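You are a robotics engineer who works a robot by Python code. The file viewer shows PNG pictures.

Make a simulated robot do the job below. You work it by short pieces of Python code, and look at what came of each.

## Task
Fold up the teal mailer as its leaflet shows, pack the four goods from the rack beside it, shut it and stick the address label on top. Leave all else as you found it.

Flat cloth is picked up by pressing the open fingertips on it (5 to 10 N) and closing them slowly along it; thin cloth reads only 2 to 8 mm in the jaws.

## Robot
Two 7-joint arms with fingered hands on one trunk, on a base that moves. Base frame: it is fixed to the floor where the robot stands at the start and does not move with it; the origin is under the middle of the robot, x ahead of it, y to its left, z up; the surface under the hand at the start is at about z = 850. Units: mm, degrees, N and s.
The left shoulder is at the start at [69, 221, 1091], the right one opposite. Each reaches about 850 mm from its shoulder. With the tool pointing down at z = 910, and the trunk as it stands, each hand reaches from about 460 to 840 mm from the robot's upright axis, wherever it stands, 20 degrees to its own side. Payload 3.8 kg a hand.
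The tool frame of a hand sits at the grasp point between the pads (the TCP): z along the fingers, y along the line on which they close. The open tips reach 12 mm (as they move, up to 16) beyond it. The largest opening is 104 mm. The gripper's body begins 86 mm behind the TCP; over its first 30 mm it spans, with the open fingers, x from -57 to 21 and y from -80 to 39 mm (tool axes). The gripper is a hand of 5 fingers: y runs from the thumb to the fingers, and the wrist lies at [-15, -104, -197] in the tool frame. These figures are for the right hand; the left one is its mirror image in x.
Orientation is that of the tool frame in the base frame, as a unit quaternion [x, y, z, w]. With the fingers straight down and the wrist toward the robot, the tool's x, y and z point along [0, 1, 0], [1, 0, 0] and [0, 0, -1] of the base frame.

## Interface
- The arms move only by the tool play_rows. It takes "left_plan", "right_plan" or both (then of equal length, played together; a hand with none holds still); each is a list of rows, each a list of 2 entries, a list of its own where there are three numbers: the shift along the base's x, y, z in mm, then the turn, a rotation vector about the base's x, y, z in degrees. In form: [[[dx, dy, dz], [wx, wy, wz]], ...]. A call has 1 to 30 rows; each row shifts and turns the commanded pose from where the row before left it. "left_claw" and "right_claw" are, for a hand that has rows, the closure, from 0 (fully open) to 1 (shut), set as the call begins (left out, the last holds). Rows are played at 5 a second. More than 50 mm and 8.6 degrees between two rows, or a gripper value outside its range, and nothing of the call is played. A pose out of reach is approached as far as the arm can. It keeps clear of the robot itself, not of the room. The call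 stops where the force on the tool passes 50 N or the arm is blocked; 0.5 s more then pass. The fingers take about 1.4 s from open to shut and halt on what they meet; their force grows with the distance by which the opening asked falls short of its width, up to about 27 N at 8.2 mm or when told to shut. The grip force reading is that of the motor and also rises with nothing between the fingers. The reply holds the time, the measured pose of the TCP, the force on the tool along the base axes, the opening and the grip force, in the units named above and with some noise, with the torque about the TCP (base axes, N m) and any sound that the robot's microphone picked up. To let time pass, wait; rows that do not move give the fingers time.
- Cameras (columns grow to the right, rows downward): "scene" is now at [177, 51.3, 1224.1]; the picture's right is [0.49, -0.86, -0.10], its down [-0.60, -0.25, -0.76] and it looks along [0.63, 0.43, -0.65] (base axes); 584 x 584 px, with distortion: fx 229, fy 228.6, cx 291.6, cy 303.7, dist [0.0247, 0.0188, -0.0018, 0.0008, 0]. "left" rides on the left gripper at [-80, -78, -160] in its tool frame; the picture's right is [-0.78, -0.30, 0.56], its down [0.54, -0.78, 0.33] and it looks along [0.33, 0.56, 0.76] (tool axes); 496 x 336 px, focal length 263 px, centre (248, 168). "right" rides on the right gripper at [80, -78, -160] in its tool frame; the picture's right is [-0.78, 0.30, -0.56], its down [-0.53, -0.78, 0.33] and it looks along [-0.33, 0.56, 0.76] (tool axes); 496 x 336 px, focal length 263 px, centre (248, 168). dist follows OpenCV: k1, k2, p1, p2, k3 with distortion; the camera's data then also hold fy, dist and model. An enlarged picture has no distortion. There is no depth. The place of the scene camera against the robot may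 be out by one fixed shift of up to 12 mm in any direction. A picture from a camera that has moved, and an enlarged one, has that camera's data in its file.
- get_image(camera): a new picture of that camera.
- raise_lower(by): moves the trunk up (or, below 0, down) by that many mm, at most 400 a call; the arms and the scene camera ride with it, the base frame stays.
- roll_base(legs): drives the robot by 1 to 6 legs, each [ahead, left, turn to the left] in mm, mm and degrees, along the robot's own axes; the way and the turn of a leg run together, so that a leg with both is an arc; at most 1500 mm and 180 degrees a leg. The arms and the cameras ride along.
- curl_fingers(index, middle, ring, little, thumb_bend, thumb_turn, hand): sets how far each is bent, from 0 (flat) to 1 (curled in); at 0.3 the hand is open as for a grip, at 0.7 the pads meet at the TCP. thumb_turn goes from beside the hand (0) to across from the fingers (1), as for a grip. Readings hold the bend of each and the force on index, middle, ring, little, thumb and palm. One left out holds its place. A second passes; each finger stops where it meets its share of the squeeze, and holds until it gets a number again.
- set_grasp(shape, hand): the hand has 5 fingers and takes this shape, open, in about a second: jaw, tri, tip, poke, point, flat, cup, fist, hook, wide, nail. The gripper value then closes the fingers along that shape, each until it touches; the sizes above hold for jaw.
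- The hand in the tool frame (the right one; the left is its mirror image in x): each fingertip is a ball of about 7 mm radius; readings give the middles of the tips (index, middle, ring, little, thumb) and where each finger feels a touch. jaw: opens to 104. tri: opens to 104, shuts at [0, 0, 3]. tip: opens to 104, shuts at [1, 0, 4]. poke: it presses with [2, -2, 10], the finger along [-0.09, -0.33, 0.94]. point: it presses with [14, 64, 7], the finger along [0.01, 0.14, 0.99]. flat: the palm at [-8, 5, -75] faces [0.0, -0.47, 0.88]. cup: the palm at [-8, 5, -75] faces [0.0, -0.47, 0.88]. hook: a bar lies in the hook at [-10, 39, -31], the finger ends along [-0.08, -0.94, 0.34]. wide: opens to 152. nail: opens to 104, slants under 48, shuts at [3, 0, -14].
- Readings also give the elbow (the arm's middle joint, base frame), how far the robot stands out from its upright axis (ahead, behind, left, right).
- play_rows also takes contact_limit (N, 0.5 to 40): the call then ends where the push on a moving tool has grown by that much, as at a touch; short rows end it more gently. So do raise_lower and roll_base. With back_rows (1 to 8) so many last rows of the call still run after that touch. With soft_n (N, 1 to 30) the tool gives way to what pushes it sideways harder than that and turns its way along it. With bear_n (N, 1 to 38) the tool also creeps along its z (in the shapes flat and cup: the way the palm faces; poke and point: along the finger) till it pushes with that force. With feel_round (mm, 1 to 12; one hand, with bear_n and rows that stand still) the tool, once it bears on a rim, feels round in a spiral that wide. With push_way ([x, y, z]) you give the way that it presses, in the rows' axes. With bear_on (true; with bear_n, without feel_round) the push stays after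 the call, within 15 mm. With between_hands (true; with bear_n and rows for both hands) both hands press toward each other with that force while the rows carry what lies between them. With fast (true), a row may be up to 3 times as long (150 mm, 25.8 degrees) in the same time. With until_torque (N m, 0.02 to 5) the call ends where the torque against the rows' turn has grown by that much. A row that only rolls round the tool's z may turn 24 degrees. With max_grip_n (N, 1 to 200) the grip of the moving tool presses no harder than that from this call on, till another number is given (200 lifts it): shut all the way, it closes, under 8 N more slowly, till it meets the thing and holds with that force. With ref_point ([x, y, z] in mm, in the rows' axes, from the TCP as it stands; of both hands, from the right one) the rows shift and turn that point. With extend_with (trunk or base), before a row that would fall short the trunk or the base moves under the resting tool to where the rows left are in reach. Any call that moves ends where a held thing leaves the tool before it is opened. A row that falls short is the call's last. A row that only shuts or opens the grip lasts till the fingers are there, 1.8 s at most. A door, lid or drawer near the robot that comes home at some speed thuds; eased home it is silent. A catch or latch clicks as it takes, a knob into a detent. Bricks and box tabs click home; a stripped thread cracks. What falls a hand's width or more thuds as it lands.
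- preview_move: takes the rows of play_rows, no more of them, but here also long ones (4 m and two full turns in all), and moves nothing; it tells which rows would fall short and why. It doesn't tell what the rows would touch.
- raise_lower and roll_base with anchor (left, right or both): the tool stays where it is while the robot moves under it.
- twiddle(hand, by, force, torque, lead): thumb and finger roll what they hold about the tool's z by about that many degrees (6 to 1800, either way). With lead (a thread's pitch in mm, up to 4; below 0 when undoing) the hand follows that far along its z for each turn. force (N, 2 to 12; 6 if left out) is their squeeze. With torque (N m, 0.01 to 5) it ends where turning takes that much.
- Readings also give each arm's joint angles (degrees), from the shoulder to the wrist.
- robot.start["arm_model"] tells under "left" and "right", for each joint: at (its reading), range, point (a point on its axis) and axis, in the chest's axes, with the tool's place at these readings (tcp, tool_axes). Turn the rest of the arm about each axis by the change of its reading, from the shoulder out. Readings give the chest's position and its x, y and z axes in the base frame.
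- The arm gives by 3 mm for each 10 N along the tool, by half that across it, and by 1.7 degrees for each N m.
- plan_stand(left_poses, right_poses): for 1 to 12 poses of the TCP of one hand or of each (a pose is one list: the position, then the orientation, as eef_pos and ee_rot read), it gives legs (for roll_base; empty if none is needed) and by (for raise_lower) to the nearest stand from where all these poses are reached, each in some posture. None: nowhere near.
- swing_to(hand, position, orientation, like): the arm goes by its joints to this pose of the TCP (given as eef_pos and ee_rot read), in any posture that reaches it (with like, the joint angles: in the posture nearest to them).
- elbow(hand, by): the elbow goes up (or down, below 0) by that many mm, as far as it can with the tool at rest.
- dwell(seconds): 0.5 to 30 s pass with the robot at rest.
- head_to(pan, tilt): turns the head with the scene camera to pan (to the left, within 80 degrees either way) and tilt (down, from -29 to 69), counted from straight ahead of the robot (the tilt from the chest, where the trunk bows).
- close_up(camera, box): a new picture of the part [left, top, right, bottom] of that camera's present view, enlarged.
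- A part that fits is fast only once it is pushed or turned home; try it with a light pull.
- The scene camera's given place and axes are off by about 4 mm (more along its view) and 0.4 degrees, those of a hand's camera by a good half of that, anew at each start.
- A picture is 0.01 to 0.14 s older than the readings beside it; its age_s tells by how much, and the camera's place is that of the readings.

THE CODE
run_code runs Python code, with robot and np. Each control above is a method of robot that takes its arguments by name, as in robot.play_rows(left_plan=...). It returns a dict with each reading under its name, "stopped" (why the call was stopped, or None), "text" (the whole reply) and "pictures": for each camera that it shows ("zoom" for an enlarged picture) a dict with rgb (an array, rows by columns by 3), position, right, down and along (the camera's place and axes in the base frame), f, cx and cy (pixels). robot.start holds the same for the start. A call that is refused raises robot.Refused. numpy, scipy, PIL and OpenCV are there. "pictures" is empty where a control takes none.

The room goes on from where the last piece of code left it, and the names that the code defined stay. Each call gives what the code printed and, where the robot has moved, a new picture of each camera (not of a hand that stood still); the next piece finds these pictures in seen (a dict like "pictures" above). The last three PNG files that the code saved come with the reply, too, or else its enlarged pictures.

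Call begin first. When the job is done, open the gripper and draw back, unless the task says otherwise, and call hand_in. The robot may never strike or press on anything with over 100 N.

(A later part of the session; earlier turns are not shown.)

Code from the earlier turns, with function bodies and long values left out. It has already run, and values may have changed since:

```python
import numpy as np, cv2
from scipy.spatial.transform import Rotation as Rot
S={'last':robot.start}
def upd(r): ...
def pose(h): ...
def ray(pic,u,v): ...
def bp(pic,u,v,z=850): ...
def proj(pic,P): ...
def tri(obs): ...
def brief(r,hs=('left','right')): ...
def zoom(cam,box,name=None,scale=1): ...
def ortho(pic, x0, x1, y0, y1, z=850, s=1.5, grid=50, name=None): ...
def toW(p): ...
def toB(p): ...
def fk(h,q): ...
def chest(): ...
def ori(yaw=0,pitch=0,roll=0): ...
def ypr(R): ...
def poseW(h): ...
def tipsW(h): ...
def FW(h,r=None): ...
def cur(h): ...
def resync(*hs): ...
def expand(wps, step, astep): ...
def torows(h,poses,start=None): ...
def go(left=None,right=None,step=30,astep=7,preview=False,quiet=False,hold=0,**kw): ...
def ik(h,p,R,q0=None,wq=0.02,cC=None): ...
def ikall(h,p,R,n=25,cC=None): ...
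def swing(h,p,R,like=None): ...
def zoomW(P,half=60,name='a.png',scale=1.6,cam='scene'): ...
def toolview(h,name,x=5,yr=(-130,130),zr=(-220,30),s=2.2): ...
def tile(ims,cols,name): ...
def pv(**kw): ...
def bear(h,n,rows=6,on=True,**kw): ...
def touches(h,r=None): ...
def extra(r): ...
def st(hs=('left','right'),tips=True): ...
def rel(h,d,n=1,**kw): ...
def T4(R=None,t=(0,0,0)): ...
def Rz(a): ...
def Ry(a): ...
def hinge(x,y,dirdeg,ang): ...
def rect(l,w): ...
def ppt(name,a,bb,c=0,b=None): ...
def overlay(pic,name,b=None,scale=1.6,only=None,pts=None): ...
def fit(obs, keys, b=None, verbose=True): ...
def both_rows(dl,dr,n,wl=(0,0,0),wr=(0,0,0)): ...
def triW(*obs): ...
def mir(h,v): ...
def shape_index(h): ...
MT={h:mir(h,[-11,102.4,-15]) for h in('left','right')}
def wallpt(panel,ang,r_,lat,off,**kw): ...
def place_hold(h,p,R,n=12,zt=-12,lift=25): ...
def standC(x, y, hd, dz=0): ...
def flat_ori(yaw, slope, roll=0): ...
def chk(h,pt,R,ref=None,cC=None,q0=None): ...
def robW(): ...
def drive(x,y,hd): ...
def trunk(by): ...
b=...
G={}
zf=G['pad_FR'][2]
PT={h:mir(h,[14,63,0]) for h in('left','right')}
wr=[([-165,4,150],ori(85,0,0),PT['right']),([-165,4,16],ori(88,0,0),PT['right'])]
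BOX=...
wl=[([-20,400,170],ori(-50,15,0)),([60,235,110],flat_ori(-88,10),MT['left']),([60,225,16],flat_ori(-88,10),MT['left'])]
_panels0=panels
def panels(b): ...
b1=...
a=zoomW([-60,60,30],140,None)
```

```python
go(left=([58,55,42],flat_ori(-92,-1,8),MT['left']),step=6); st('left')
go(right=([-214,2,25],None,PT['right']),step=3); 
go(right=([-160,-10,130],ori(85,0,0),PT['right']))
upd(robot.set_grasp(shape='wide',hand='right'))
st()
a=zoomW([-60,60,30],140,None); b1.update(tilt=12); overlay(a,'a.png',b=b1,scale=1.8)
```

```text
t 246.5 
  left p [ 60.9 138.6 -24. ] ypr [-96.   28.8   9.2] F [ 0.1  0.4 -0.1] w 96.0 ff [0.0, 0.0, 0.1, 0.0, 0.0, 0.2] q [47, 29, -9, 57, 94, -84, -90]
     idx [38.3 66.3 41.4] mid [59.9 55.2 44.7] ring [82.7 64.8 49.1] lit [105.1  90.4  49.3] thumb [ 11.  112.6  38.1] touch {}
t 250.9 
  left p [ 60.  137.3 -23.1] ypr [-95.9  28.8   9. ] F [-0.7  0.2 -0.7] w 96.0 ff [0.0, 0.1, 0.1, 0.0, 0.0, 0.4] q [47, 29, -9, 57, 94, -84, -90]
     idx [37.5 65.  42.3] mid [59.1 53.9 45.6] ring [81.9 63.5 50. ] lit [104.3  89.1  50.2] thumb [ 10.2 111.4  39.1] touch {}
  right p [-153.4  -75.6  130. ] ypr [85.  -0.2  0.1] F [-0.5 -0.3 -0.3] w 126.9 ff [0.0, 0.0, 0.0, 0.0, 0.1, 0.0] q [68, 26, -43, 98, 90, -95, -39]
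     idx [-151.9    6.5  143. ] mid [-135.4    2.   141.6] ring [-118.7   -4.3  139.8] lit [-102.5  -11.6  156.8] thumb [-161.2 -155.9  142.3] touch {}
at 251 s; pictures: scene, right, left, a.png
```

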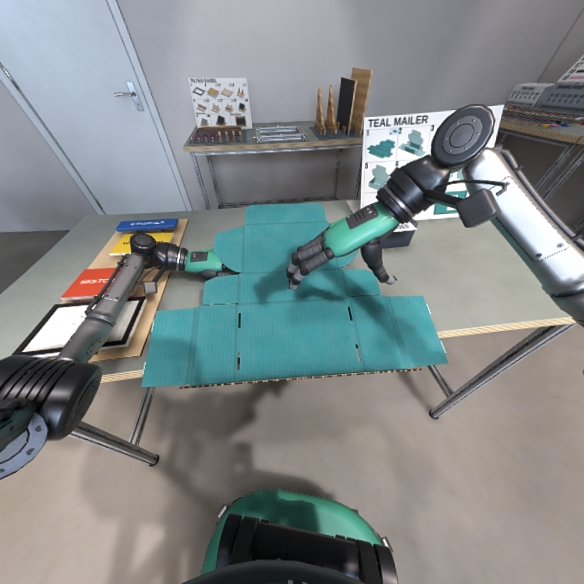

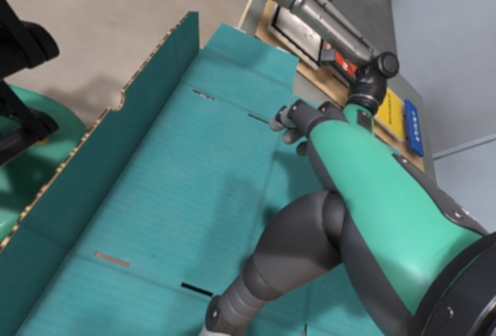

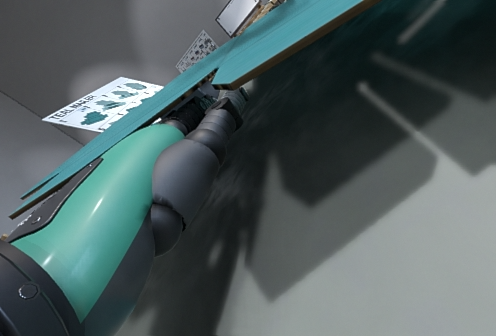

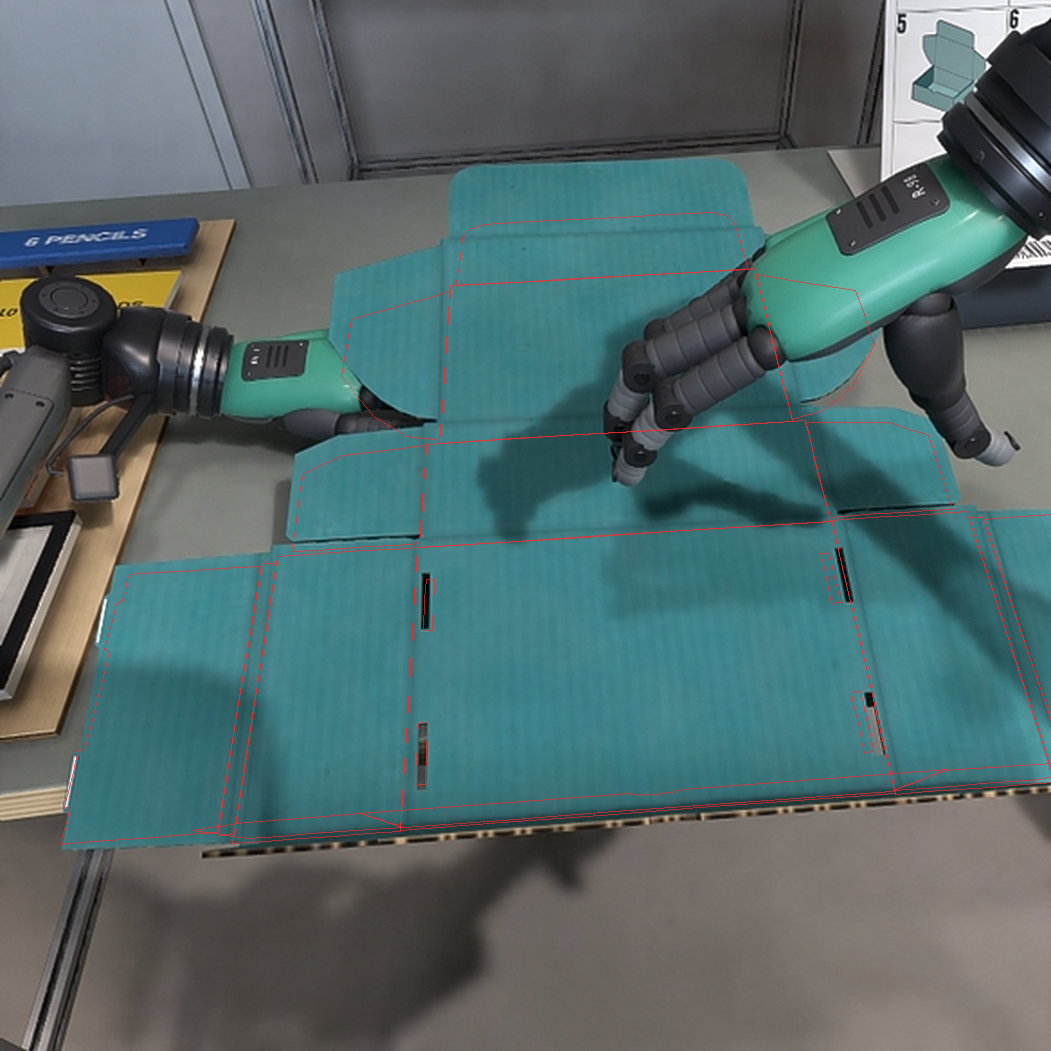

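```python
w=[([-138,3,70],ori(87,-1,-10)),([-138,3,18],None)]
if pv(right=w):
    go(right=w); st('right')
    go(right=([-138,3,-3],None),step=2,contact_limit=14); st('right')
    bear('right',18); st()
    b1.update(tilt=0,B=28)
    a=zoomW([-60,60,30],140,None); overlay(a,'a.png',b=b1,scale=1.8)
```

```text
PV 5 rows: every row is in reach
t 252.7 
  right p [-138.4    1.1   16.9] ypr [87.1 -1.  -9.8] F [ 0.3  0.7 -1.7] w 151.5 ff [0.0, 0.0, 0.0, 0.0, 0.0, 0.0] q [59, 22, -54, 101, 72, -78, -44]
     idx [-142.1   84.6   27.7] mid [-125.7   84.2   30.1] ring [-110.    84.2   36.8] lit [-96.2  76.8  57.9] thumb [-144.8  -81.3   32.9] touch {}
t 255.2 
  right p [-138.3    2.1    2.8] ypr [ 86.9   0.5 -10.5] F [ 1.1 -2.4  9.8] w 151.7 ff [0.1, 8.8, 0.0, 0.0, 0.0, 0.1] q [56, 23, -54, 101, 71, -76, -46]
     idx [-141.9   85.3   15.7] mid [-124.1   85.6   19.3] ring [-109.9   84.6   25.2] lit [-96.8  75.   47. ] thumb [-145.2  -80.7   16.6] touch {'mid': [-126.6, 90.9, 12.0]}
t 256.9 
  left p [ 58.7 136.7 -24.7] ypr [-96.3  28.8   9.5] F [ 1.   0.8 -2.6] w 95.9 ff [2.1, 0.0, 0.1, 0.0, 0.3, 1.1] q [47, 29, -9, 57, 94, -84, -91]
     idx [34.9 65.1 41.2] mid [57.2 53.4 44.2] ring [79.9 62.9 48.7] lit [102.4  88.5  49. ] thumb [  8.4 111.   37.2] touch {'idx': [30.3, 105.8, 59.4]}
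  right p [-136.1    2.6   -5.5] ypr [ 86.9   0.3 -10.5] F [-0.6 -0.6 14.7] w 152.0 ff [1.0, 9.3, 0.1, 0.1, 2.8, 0.0] q [56, 22, -54, 100, 71, -75, -47]
     idx [-140.    84.8    8.5] mid [-122.6   85.8   10.2] ring [-107.7   85.1   16.7] lit [-93.3  77.6  39.5] thumb [-144.   -81.4    9.9] touch {'idx': [-140.2, 86.1, 2.4], 'mid': [-125.7, 90.7, 3.0], 'thumb': [-142.8, -81.9, 3.0]}
at 257 s; pictures: scene, right, a.png
```

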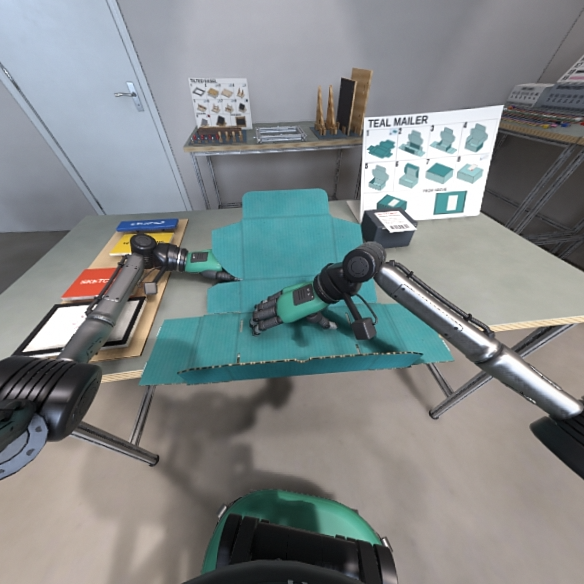

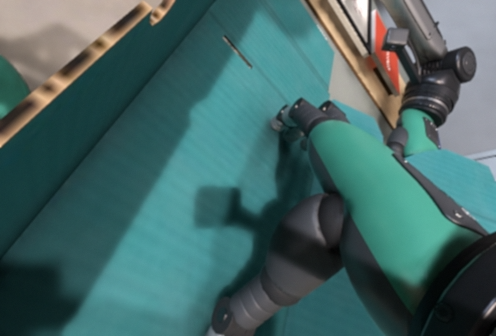

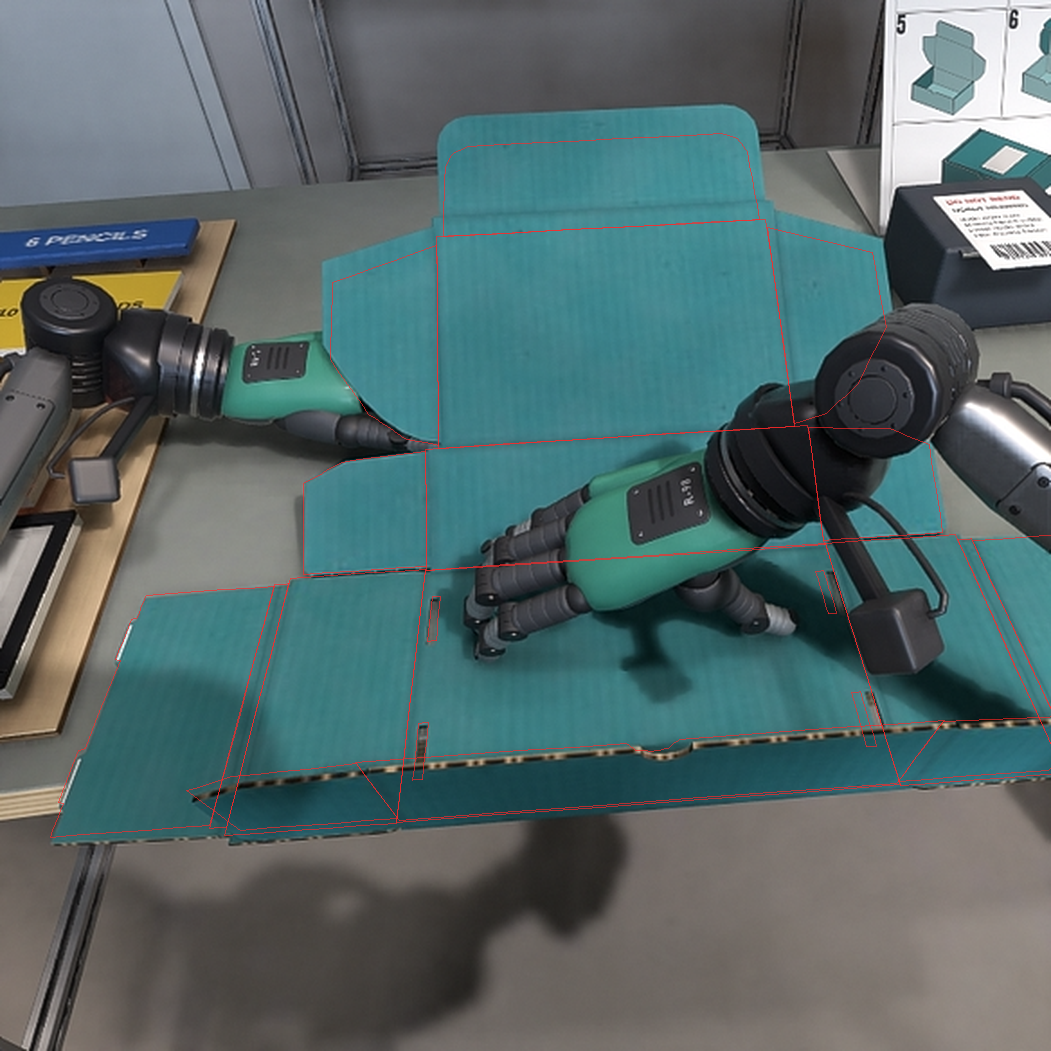

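```python
BOX.update(x=-155,y=3,th=-3.7,B=29,F=80,tilt=0,lid=2)
IT={h:mir(h,[10.4,92.2,-20.7]) for h in('left','right')}
def Rbox(b=None): return Rot.from_euler('z',(b or BOX)['th'],degrees=True)
def backR(rho,lean=6): return Rbox()*Rot.from_euler('y',-rho,degrees=True)*ori(-90,28+lean,0)
r=upd(robot.curl_fingers(hand='left',thumb_turn=0.3)); print(r['left_fingertips'])
seq=[(38,20),(48,28),(58,36),(68,43),(78,48),(88,50),(98,50),(104,50)]
w=[(wallpt('B',ph,108,55,-11),backR(rho),IT['left']) for ph,rho in seq]
if pv(left=w):
    for (ph,rho),wp in zip(seq,w):
        go(left=wp,step=8,astep=4)
        print(ph,FW('left'),S['last']['left_finger forces'],touches('left'),'R',FW('right'),np.round(S['last']['left_joint angles']))
    BOX['B']=104
    a=zoomW([-80,30,100],160,None); overlay(a,'a.png',scale=1.8)
```

```text
[[-12.0, 96.4, -24.4], [10.8, 105.9, -18.8], [33.7, 97.6, -24.8], [56.0, 74.6, -35.2], [-39.6, 54.5, -44.4]]
PV 9 rows: every row is in reach
   > stopped in row 5 (left hand): the held thing left the tool; the commanded pose is now the measured one
38 [ 2.6 -0.6 -1.6] [2.6, 0.0, 0.0, 0.0, 0.0, 0.4] {'idx': [14.8, 88.8, 75.1]} R [-2.  -1.7 18.3] [  44.   26.   -6.   62.   96.  -81. -100.]
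48 [ 1.9 -1.2 -2. ] [2.1, 0.1, 0.0, 0.0, 0.0, 0.3] {'idx': [-0.7, 90.0, 89.2]} R [-1.3 -0.6 18.7] [  40.   27.   -4.   72.   96.  -78. -102.]
58 [ 2.6 -1.1 -0.6] [2.2, 0.0, 0.0, 0.0, 0.0, 0.4] {'idx': [-15.8, 88.3, 100.9]} R [-1.4  0.2 17.7] [  35.   28.   -2.   80.   96.  -76. -106.]
   > stopped in row 2 (left hand): the held thing left the tool; the commanded pose is now the measured one
68 [ 2.5  0.3 -1.3] [2.3, 0.1, 0.0, 0.0, 0.1, 0.2] {'idx': [-14.8, 88.8, 100.5]} R [-1.4 -0.  17.3] [  35.   28.   -2.   80.   96.  -76. -106.]
78 [ 2.5  0.1 -0.8] [0.3, 0.0, 0.0, 0.0, 2.5, 0.0] {'thumb': [-58.5, 94.2, 78.9]} R [-0.6 -0.8 17.9] [  27.   28.    3.   93.   96.  -73. -111.]
88 [ 1.5 -1.1  0.1] [0.1, 0.0, 0.1, 0.1, 2.9, 0.0] {'thumb': [-76.3, 92.1, 81.2]} R [-0.6 -0.  17.4] [  23.   29.    5.   99.   96.  -72. -111.]
98 [ 8.1  1.2 -1.3] [0.0, 0.1, 0.0, 0.1, 9.5, 0.0] {'thumb': [-89.9, 96.5, 81.3]} R [-4.4 -0.9 18.1] [  19.   29.    6.  103.   96.  -71. -110.]
104 [14.4  4.2 -1.6] [0.0, 0.0, 0.0, 0.0, 15.8, 0.0] {'thumb': [-96.7, 96.3, 83.0]} R [-11.5  -1.6  18. ] [  17.   29.    8.  106.   96.  -71. -110.]
at 267 s; pictures: scene, right, left, a.png
```

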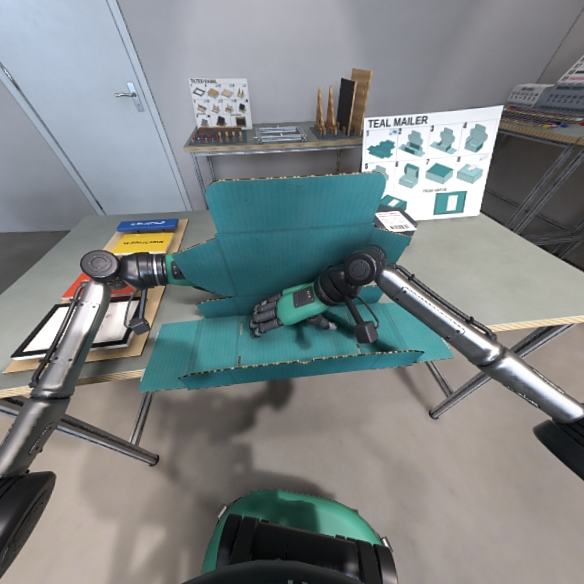

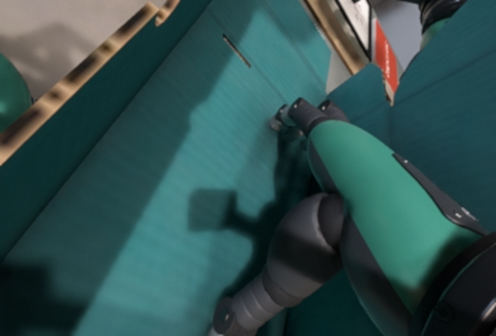

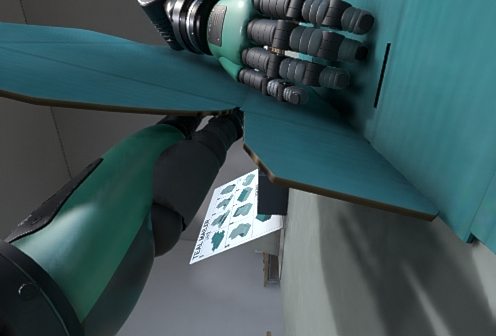

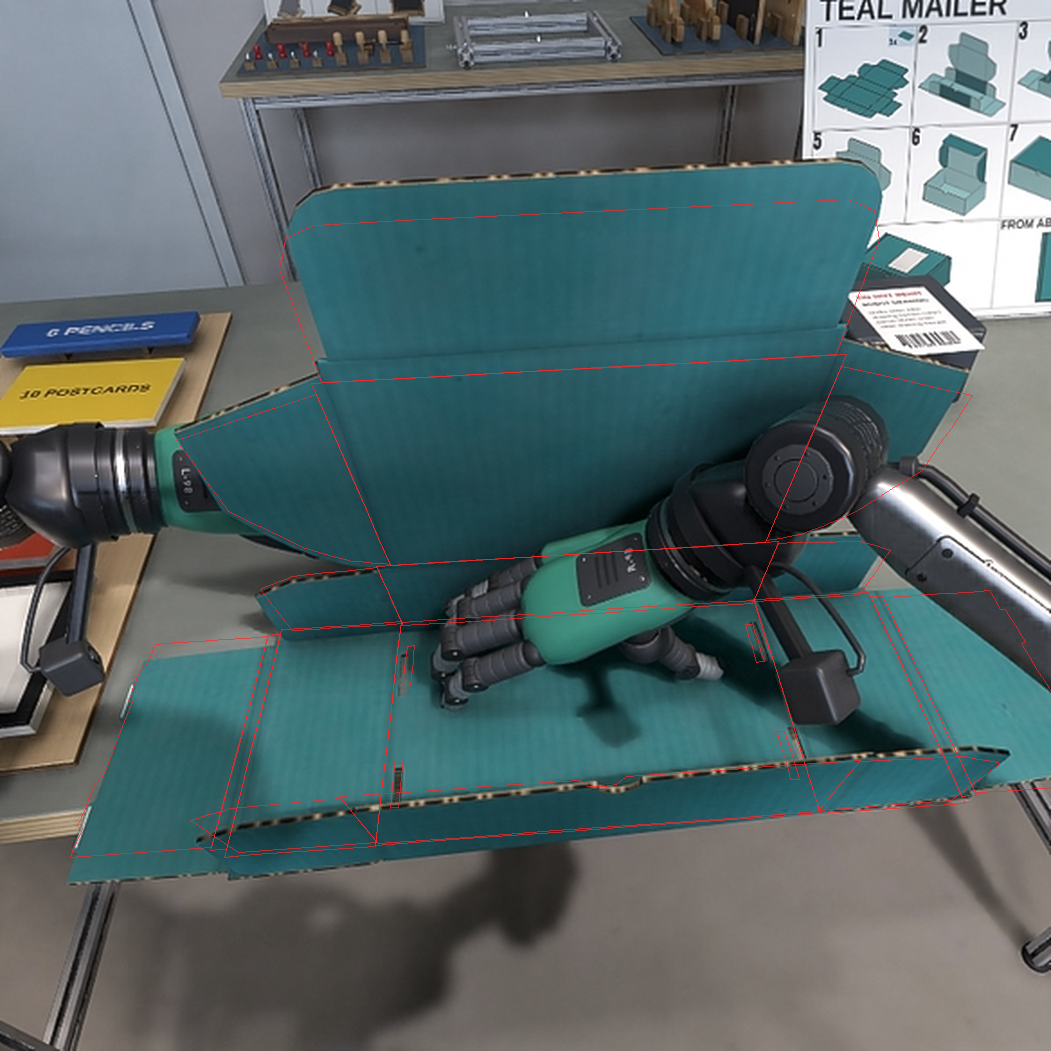

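```python
_go0=go
def go(left=None,right=None,**kw):
    L=left if isinstance(left,list) or left is None else [left]; Rr=right if isinstance(right,list) or right is None else [right]
    r=_go0(left=L,right=Rr,**kw)
    n=len(L or Rr); k=0
    while r['stopped'] and 'held thing left' in r['stopped'] and n==1 and k<4 and not kw.get('nores'):
        r=_go0(left=L,right=Rr,**kw); k+=1
    return r
for ph,rho in [(92,50),(80,48),(68,43),(58,36),(48,28),(40,22)]:
    go(left=(wallpt('B',ph,108,55,-11),backR(rho),IT['left']),step=8,astep=4)
    print(ph,FW('left'),S['last']['left_finger forces'],touches('left'),'R',FW('right'))
BOX['B']=55
a=zoomW([-80,30,80],160,None); overlay(a,'a.png',scale=1.8)
```

```text
92 [ 1.3  0.9 -0.2] [0.0, 0.0, 0.0, 0.1, 2.2, 0.1] {'thumb': [-85.2, 91.5, 83.3]} R [-4.  -0.3 15.7]
80 [0.5 1.1 1. ] [0.0, 0.0, 0.0, 0.0, 1.6, 0.0] {'thumb': [-64.9, 91.5, 83.1]} R [-5.  -1.9 16.2]
68 [ 0.3  0.4 -1. ] [0.2, 0.0, 0.1, 0.0, 0.1, 0.0] {} R [-3.8 -0.9 18.3]
58 [-0.1  0.2 -0.7] [0.0, 0.0, 0.0, 0.0, 0.1, 0.0] {} R [-2.6 -2.  18.5]
48 [-0.7  0.1  0.2] [0.0, 0.0, 0.1, 0.0, 0.1, 0.1] {} R [-3.3 -1.6 19.6]
40 [-0.6  0.2 -0.3] [0.0, 0.0, 0.0, 0.0, 0.0, 0.0] {} R [-1.7 -0.9 18.4]
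at 274 s; pictures: scene, left, a.png
```

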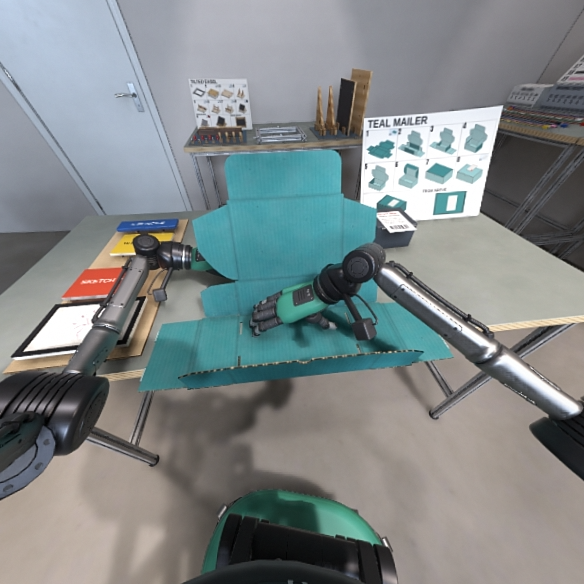

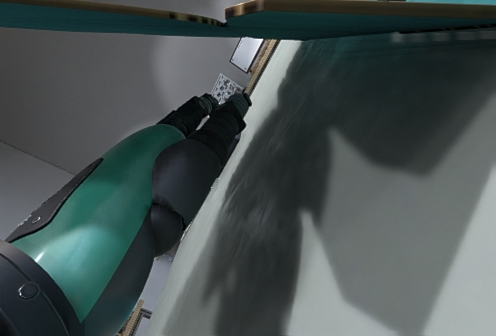

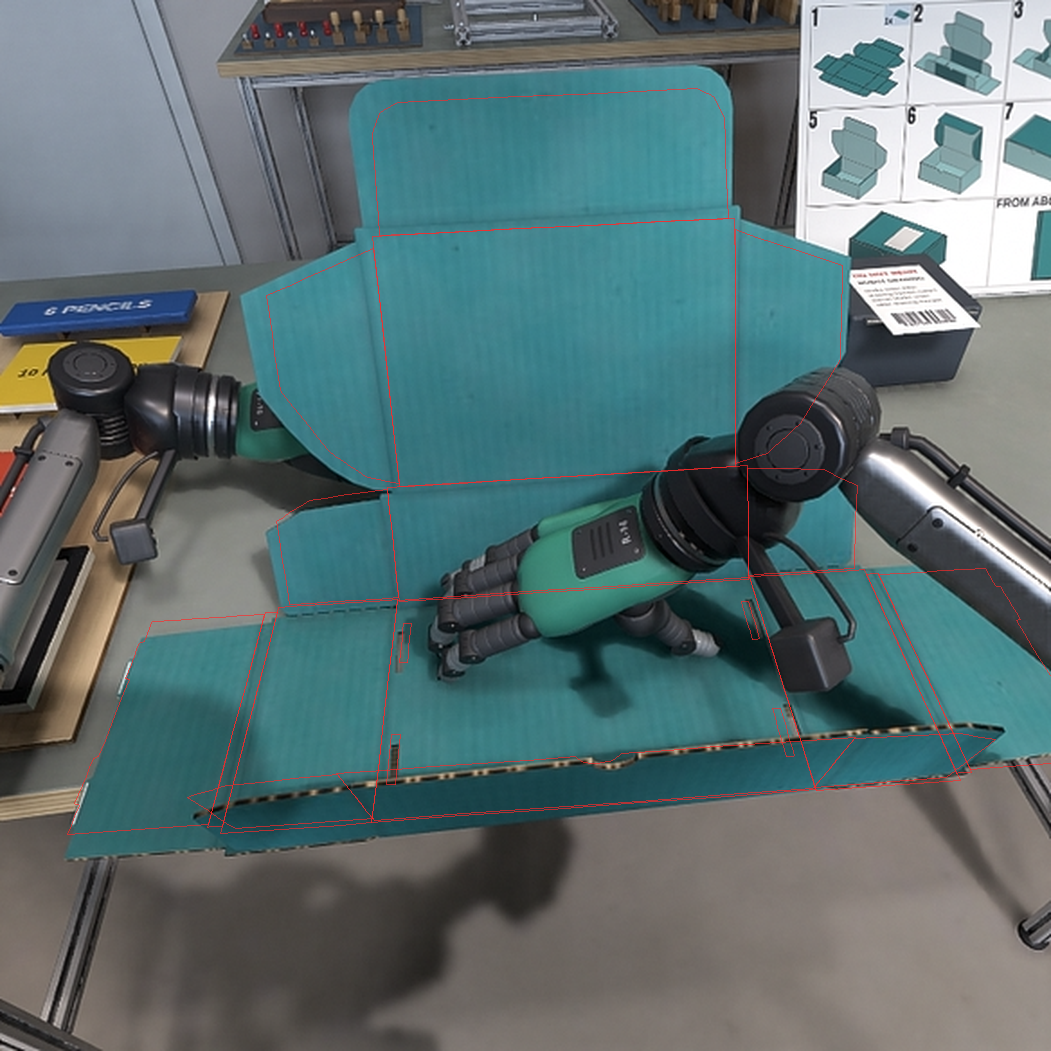

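```python
BOX=fit([(a,1.8,[('base',82,125,1.5,394,607),('L2',77,76.5,1.5,66,858),('L2',77,-76.5,1.5,146,637),('B',80.5,124,1.5,385,491),('lid',159,115.5,1.5,357,228),('lid',159,-115.5,1.5,739,207),('base',-82,-128,0,815,790),('F',80.5,124,0,858,737),('F',80.5,-124,0,343,792)])],['x','y','th','B','lid','F'])
resync()
go(left=[([70,120,75],backR(20,0),IT['left']),([90,240,110],backR(20,-8),IT['left'])],step=15)
p0,_=poseW('right'); go(right=[(p0+[0,0,25],None),([-150,-10,110],ori(70,0,0))],step=15)
upd(robot.set_grasp(shape='point',hand='right'))
w=[([-120,-8,120],ori(15,0,0),PT['right']),([-110,-8,13],ori(15,0,0),PT['right'])]
if pv(right=w):
    go(right=w); st('right')
    go(right=([-118+82-5,-8,13],None,PT['right']),step=4,contact_limit=3); st('right')
    go(right=[([-65,-8,15],None,PT['right']),([-80,-8,120],None,PT['right'])])
    BOX.update(x=-118,th=-1)
    a=zoomW([-80,30,80],160,None); overlay(a,'a.png',scale=1.8)
```

```text
{'x': -156.9, 'y': 3.0, 'th': -2.1, 'B': 59.1, 'lid': 6.2, 'F': 79.3} res px [-0. -1. -1. -5. -1. -3. -5.  3. -4.  7. -1.  4.  9. -2.  4.  2. -2. -3.]
  !! off target right 11.0 1.7
PV 10 rows: every row is in reach
t 284.7 
  right p [-167.5  -38.2   12.4] ypr [14.7 -0.2  0.4] F [ 0.2 -0.4  0.2] w 96.0 ff [0.0, 0.0, 0.1, 0.0, 0.1, 0.0] q [51, 31, -58, 124, 32, -85, 40]
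     idx [-111.9   -8.6   12.3] mid [-170.7  -50.    69.2] ring [-169.7  -64.8   75. ] lit [-166.3  -76.5   79.7] thumb [-142.1  -12.6   39.6] touch {}
t 288.8 
  right p [-98.  -38.9  11.3] ypr [14.7 -0.1  0.5] F [ 0.7  0.1 -0.2] w 0.0 ff [0.1, 0.0, 0.1, 0.0, 0.1, 0.0] q [57, 24, -57, 108, 35, -80, 34]
     idx [-38.9  -9.1  12. ] mid [-101.2  -50.8   68.1] ring [-100.3  -65.6   73.9] lit [-96.9 -77.3  78.6] thumb [-72.7 -13.4  38.5] touch {}
at 290 s; pictures: scene, right, left, a.png
```

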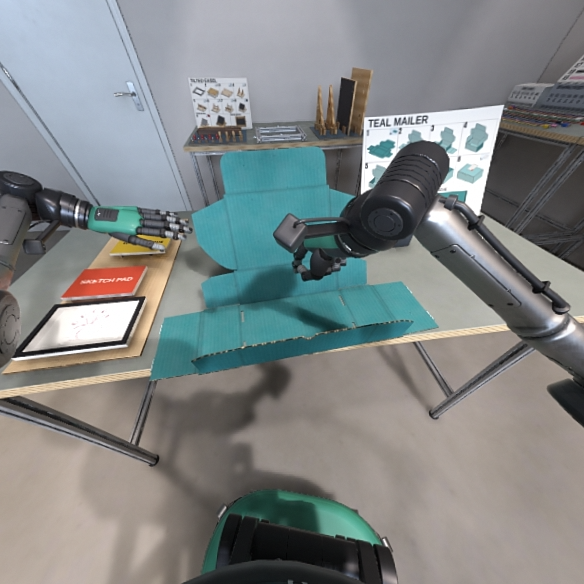

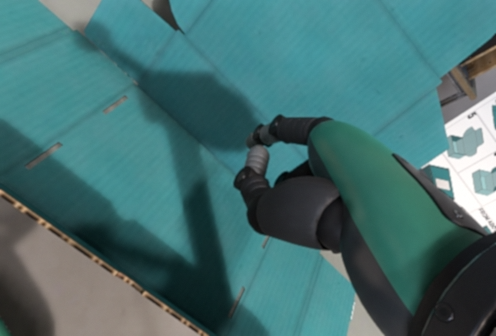

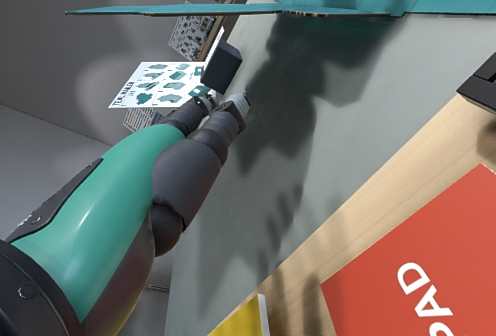

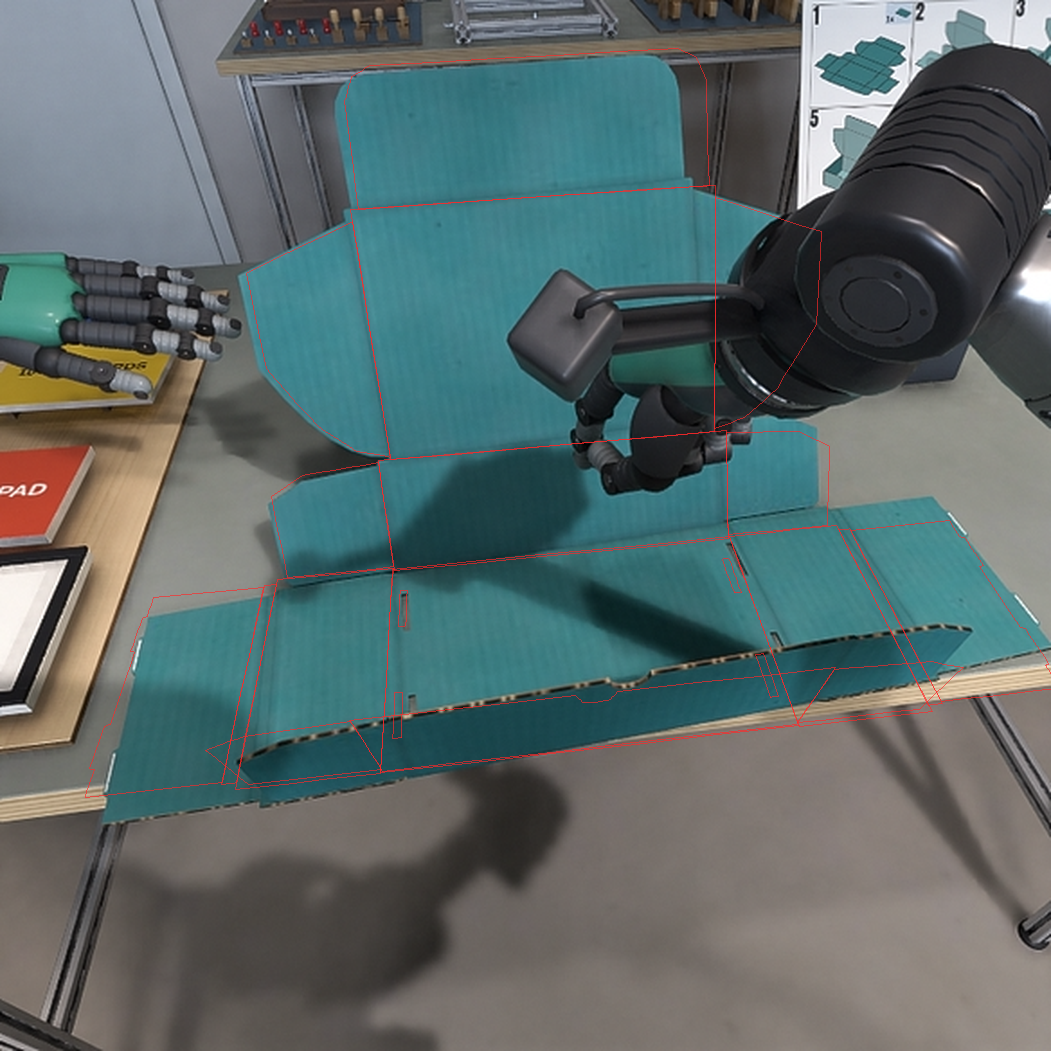

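```python
BOX=fit([(a,1.8,[('base',82,125,1.5,393,570),('base',82,-125,1.5,729,521),('L2',77,76.5,1.5,104,821),('L2',77,-76.5,1.5,146,619),('R2',77,76.5,1.5,932,497),('B',80.5,124,1.5,379,460),('lid',159,115.5,1.5,345,211),('lid',159,-115.5,1.5,692,179),('base',-82,-128,0,817,701),('F',80.5,124,0,850,638),('F',80.5,-124,0,381,720)])],['x','y','th','B','lid','F'])
def bxy(X,Y,Z=0,b=None):
    b=b or BOX; return np.array([b['x'],b['y'],0])+Rbox(b).apply([X,Y,Z])
upd(robot.set_grasp(shape='jaw',hand='right'))
JM={h:mir(h,[-11,59,4]) for h in('left','right')}
Rh=Rbox()*ori(0,9,0)
w=[(bxy(-27,25,120),Rh,JM['right']),(bxy(-27,25,24),Rh,JM['right'])]
if pv(right=w):
    go(right=w[0]); go(right=w[1],step=8,contact_limit=3); st('right')
    go(right=(bxy(-27,25,5),Rh,JM['right']),step=2,contact_limit=3); st('right')
    a=zoomW([-120,30,50],130,None); overlay(a,'a.png',scale=1.8)
```

```text
{'x': -111.4, 'y': -5.0, 'th': 3.5, 'B': 56.4, 'lid': 5.4, 'F': 81.0} res px [ 2.  2. -4.  1. -1. -0.  6. -4.  1. -2. -2.  3. -3.  4.  1.  1. -1. -1.  1. -0.  0. -0.]
PV 5 rows: every row is in reach
t 296.9 
  right p [-200.    24.9   17.7] ypr [3.2 8.7 0.4] F [-0.2  0.2 -0.1] w 96.7 ff [0.0, 0.1, 0.0, 0.0, 0.0, 0.0] q [55, 24, -73, 130, 12, -94, 65]
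     idx [-143.1   34.    24.4] mid [-141.3   17.7   22.6] ring [-138.8    0.4   27.3] lit [-144.8  -15.3   43.8] thumb [-259.6   22.7    6.6] touch {}
   > stopped in row 10 (right hand): the force on the tool changed by as much as was asked; the commanded pose now lies on the row's line, as far along as the tool got
t 299.5 STOP
  right p [-199.5   25.5    4. ] ypr [3.3 9.  0.6] F [0.5 0.  1.2] w 101.4 ff [0.1, 1.8, 0.0, 0.0, 0.0, 0.0] q [54, 24, -74, 129, 10, -92, 65]
     idx [-142.6   34.7   11. ] mid [-138.3   17.7    9.3] ring [-138.2    1.1   13.9] lit [-144.2  -14.7   30.3] thumb [-258.5   21.2   -6.9] touch {'mid': [-135.5, 18.0, 2.0]}
at 299 s; pictures: scene, right, a.png
```

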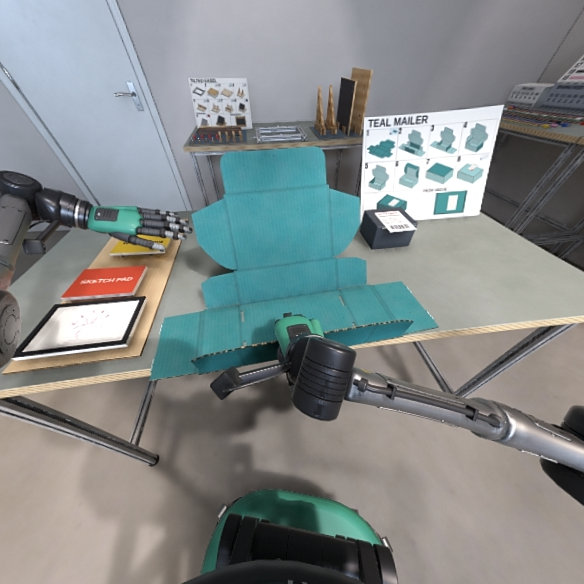

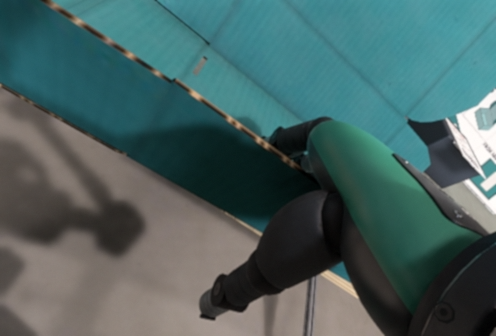

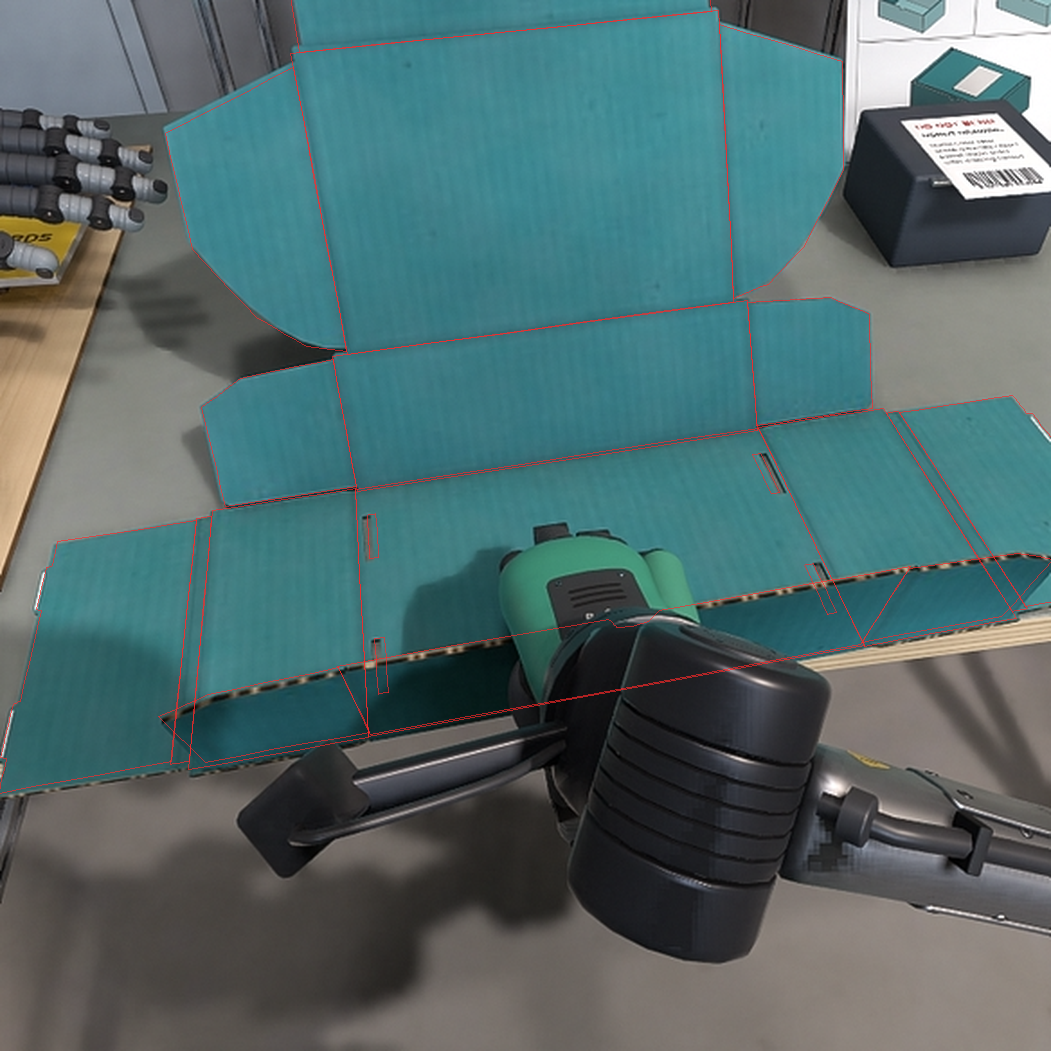

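```python
DOWN=[0,0,-1]
w=[(bxy(-27,25,22),Rh,JM['right']),(bxy(-27,80,22),Rh,JM['right'])]
if pv(right=w):
    go(right=w,step=10); go(right=(bxy(-27,80,5),Rh,JM['right']),step=2,contact_limit=3,quiet=True)
    bear('right',16,push_way=DOWN); st('right')
    upd(robot.set_grasp(shape='flat',hand='left'))
    w=[(wallpt('B',40,110,150,-11),backR(22),IT['left']),(wallpt('B',40,108,50,-11),backR(22),IT['left'])]
    seq=[(55,34),(68,43),(80,50),(90,55),(100,58),(108,60),(116,62),(122,62),(127,62),(131,62)]
    w2=[(wallpt('B',ph,108,50,-11),backR(rho),IT['left']) for ph,rho in seq]
    if pv(left=w+w2):
        go(left=w,step=15)
        for (ph,rho),wp in zip(seq,w2):
            go(left=wp,step=6,astep=4)
            ff=S['last']['left_finger forces']
            print(ph,FW('left'),ff,touches('left'),'R',FW('right'),S['last']['right_finger forces'],np.round(S['last']['left_joint angles']))
            if sum(ff)>6.5: break
        BOX['B']=ph+8
        a=zoomW([-130,30,80],160,None); overlay(a,'a.png',scale=1.8)
```

```text
PV 3 rows: every row is in reach
t 305.2 
  right p [-202.1   80.7    2.2] ypr [ 3.4 10.8 -0.2] F [-4.3 -0.6 16.6] w 101.1 ff [0.0, 14.6, 0.0, 0.1, 0.0, 0.7] q [54, 13, -80, 122, 4, -96, 68]
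     idx [-145.5   89.9   11. ] mid [-142.1   73.1    9.9] ring [-141.2   56.3   14.4] lit [-147.8   40.8   30.7] thumb [-260.8   76.4  -10.6] touch {'mid': [-137.5, 75.4, 3.3]}
PV 18 rows: every row is in reach
55 [-0.2 -0.2 -1. ] [0.0, 0.1, 0.0, 0.0, 0.0, 0.0] {} R [-2.9  0.5 15.5] [0.0, 15.1, 0.0, 0.1, 0.0, 0.4] [  37.   27.   -0.   76.   92.  -72. -103.]
68 [ 1.2 -0.2 -0.6] [0.0, 0.1, 0.0, 0.0, 0.7, 0.1] {'thumb': [-16.4, 93.0, 77.5]} R [-1.4 -0.8 14.7] [0.1, 14.7, 0.0, 0.0, 0.1, 0.3] [  32.   27.    2.   85.   92.  -70. -107.]
80 [ 1.  -0.2 -0.7] [0.1, 0.0, 0.0, 0.0, 1.6, 0.0] {'thumb': [-36.8, 90.8, 79.9]} R [-4.1  0.1 16. ] [0.0, 16.1, 0.0, 0.0, 0.0, 0.1] [  27.   27.    4.   93.   91.  -67. -110.]
90 [ 2.1 -0.4  0.1] [0.1, 0.0, 0.1, 0.0, 1.8, 0.0] {'thumb': [-51.9, 88.9, 81.2]} R [-2.9 -0.5 16.3] [0.1, 16.1, 0.0, 0.0, 0.0, 0.1] [  23.   27.    6.   99.   91.  -66. -113.]
100 [ 3.4 -1.1 -1.4] [0.0, 0.0, 0.0, 0.0, 3.6, 0.0] {'thumb': [-68.2, 87.9, 78.4]} R [-2.7  0.2 15.2] [0.1, 14.9, 0.1, 0.0, 0.0, 0.4] [  19.   26.    7.  104.   90.  -64. -114.]
108 [ 4.4 -1.5 -2.5] [0.0, 0.1, 0.0, 0.0, 5.6, 0.1] {'thumb': [-79.6, 87.9, 72.8]} R [-2.5 -1.2 15.3] [0.1, 16.2, 0.0, 0.1, 0.0, 0.1] [  15.   26.    8.  108.   90.  -63. -116.]
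116 [1.2 0.6 1.1] [0.0, 0.0, 0.0, 0.1, 1.9, 0.1] {'thumb': [-95.8, 83.9, 79.1]} R [-3.6  0.4 14.7] [0.1, 16.1, 0.0, 0.0, 0.0, 0.2] [  12.   25.   10.  111.   90.  -62. -117.]
122 [2.  0.5 1.1] [0.0, 0.0, 0.0, 0.0, 2.3, 0.0] {'thumb': [-103.1, 88.1, 74.8]} R [-2.5 -0.8 16.3] [0.0, 15.9, 0.1, 0.1, 0.0, 0.4] [  10.   24.   10.  113.   90.  -62. -117.]
127 [ 3.  -0.8  2.8] [0.1, 0.0, 0.0, 0.0, 3.0, 0.1] {'thumb': [-112.6, 88.2, 69.2]} R [-3.2 -1.3 15.3] [0.0, 15.5, 0.0, 0.0, 0.0, 0.2] [   8.   24.   10.  115.   90.  -62. -118.]
131 [4.8 2.2 3.2] [0.1, 0.0, 0.0, 0.1, 4.7, 0.1] {'thumb': [-116.6, 89.8, 68.7]} R [-2.1 -1.7 16.2] [0.0, 15.9, 0.0, 0.0, 0.1, 0.3] [   6.   24.   11.  116.   90.  -62. -118.]
at 321 s; pictures: scene, right, left, a.png
```

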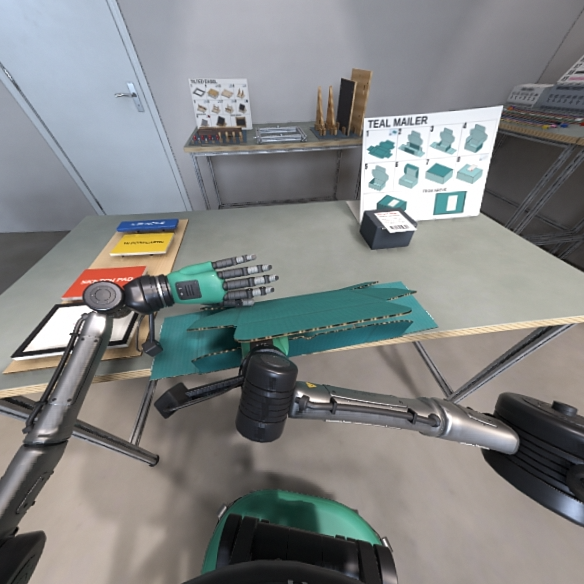

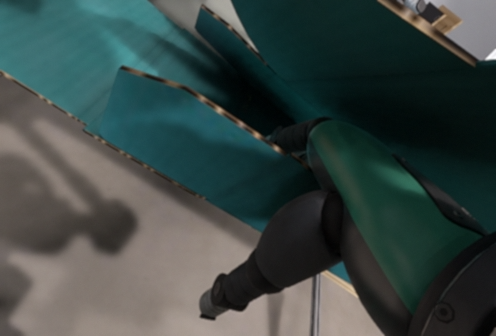

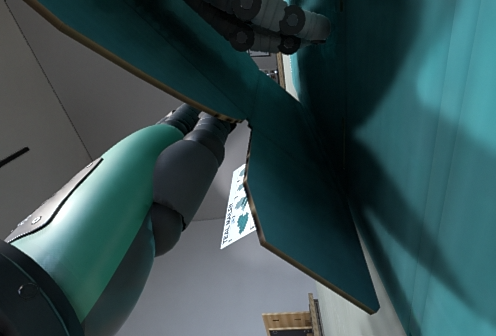

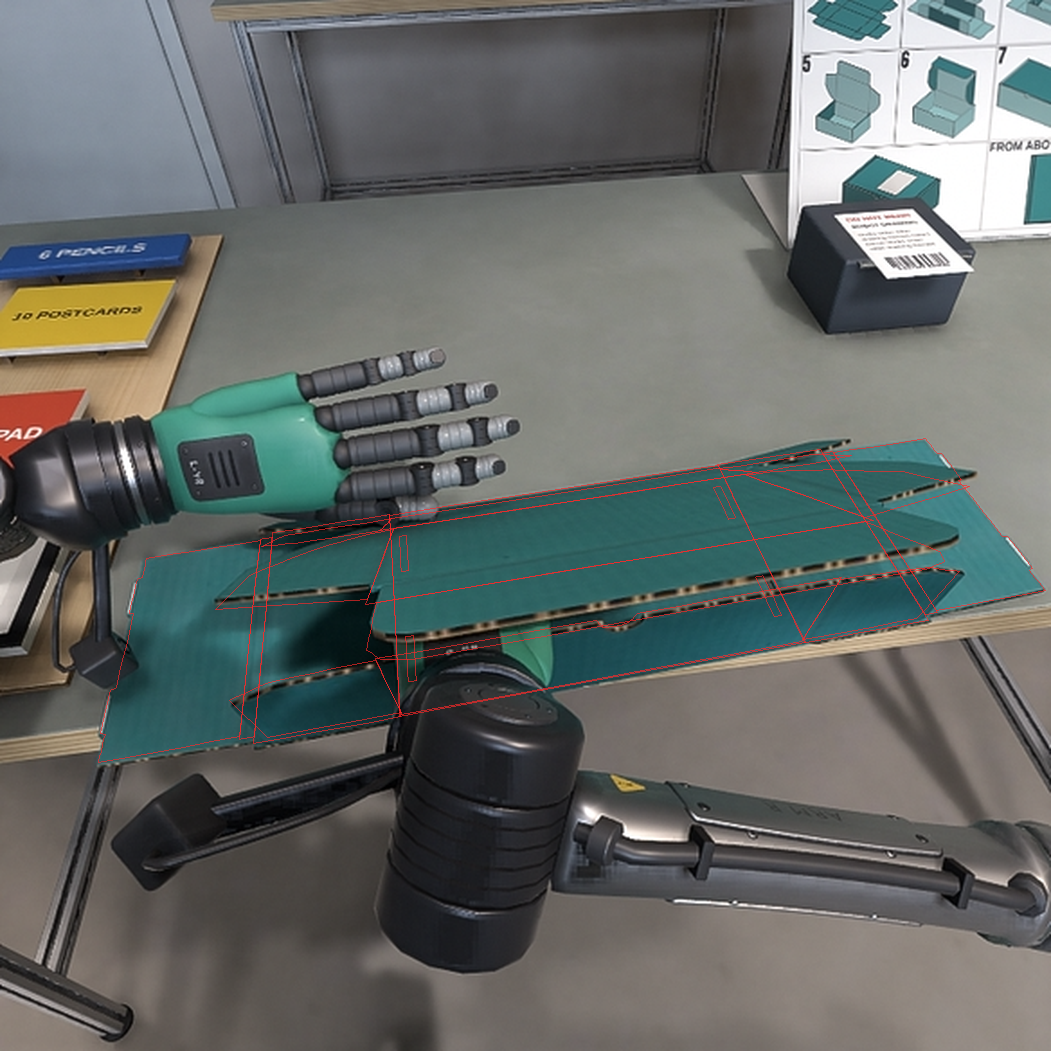

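```python
go(left=(wallpt('B',134,108,50,-11),backR(62),IT['left']),step=3,hold=8,contact_limit=4)
print(FW('left'),S['last']['left_finger forces'],touches('left'),'R',FW('right'),touches('right'))
go(left=[(wallpt('B',ph,108,50,-11),backR(rho),IT['left']) for ph,rho in [(120,62),(105,60),(90,55),(75,48),(62,40)]],step=8,hold=5)
BOX['B']=92
a=zoomW([-100,30,110],170,None); overlay(a,'a.png',scale=1.8)
```

```text
> stopped in row 7 (left hand): the force on the tool changed by as much as was asked; the commanded pose now lies on the row's line, as far along as the tool got
[ 4.6 -0.2  3.3] [0.0, 0.0, 0.1, 0.1, 5.5, 0.0] {'thumb': [-121.0, 89.3, 66.9]} R [-1.8 -1.5 16.1] {'mid': [-138.4, 75.7, 2.0]}
at 328 s; pictures: scene, left, a.png
```

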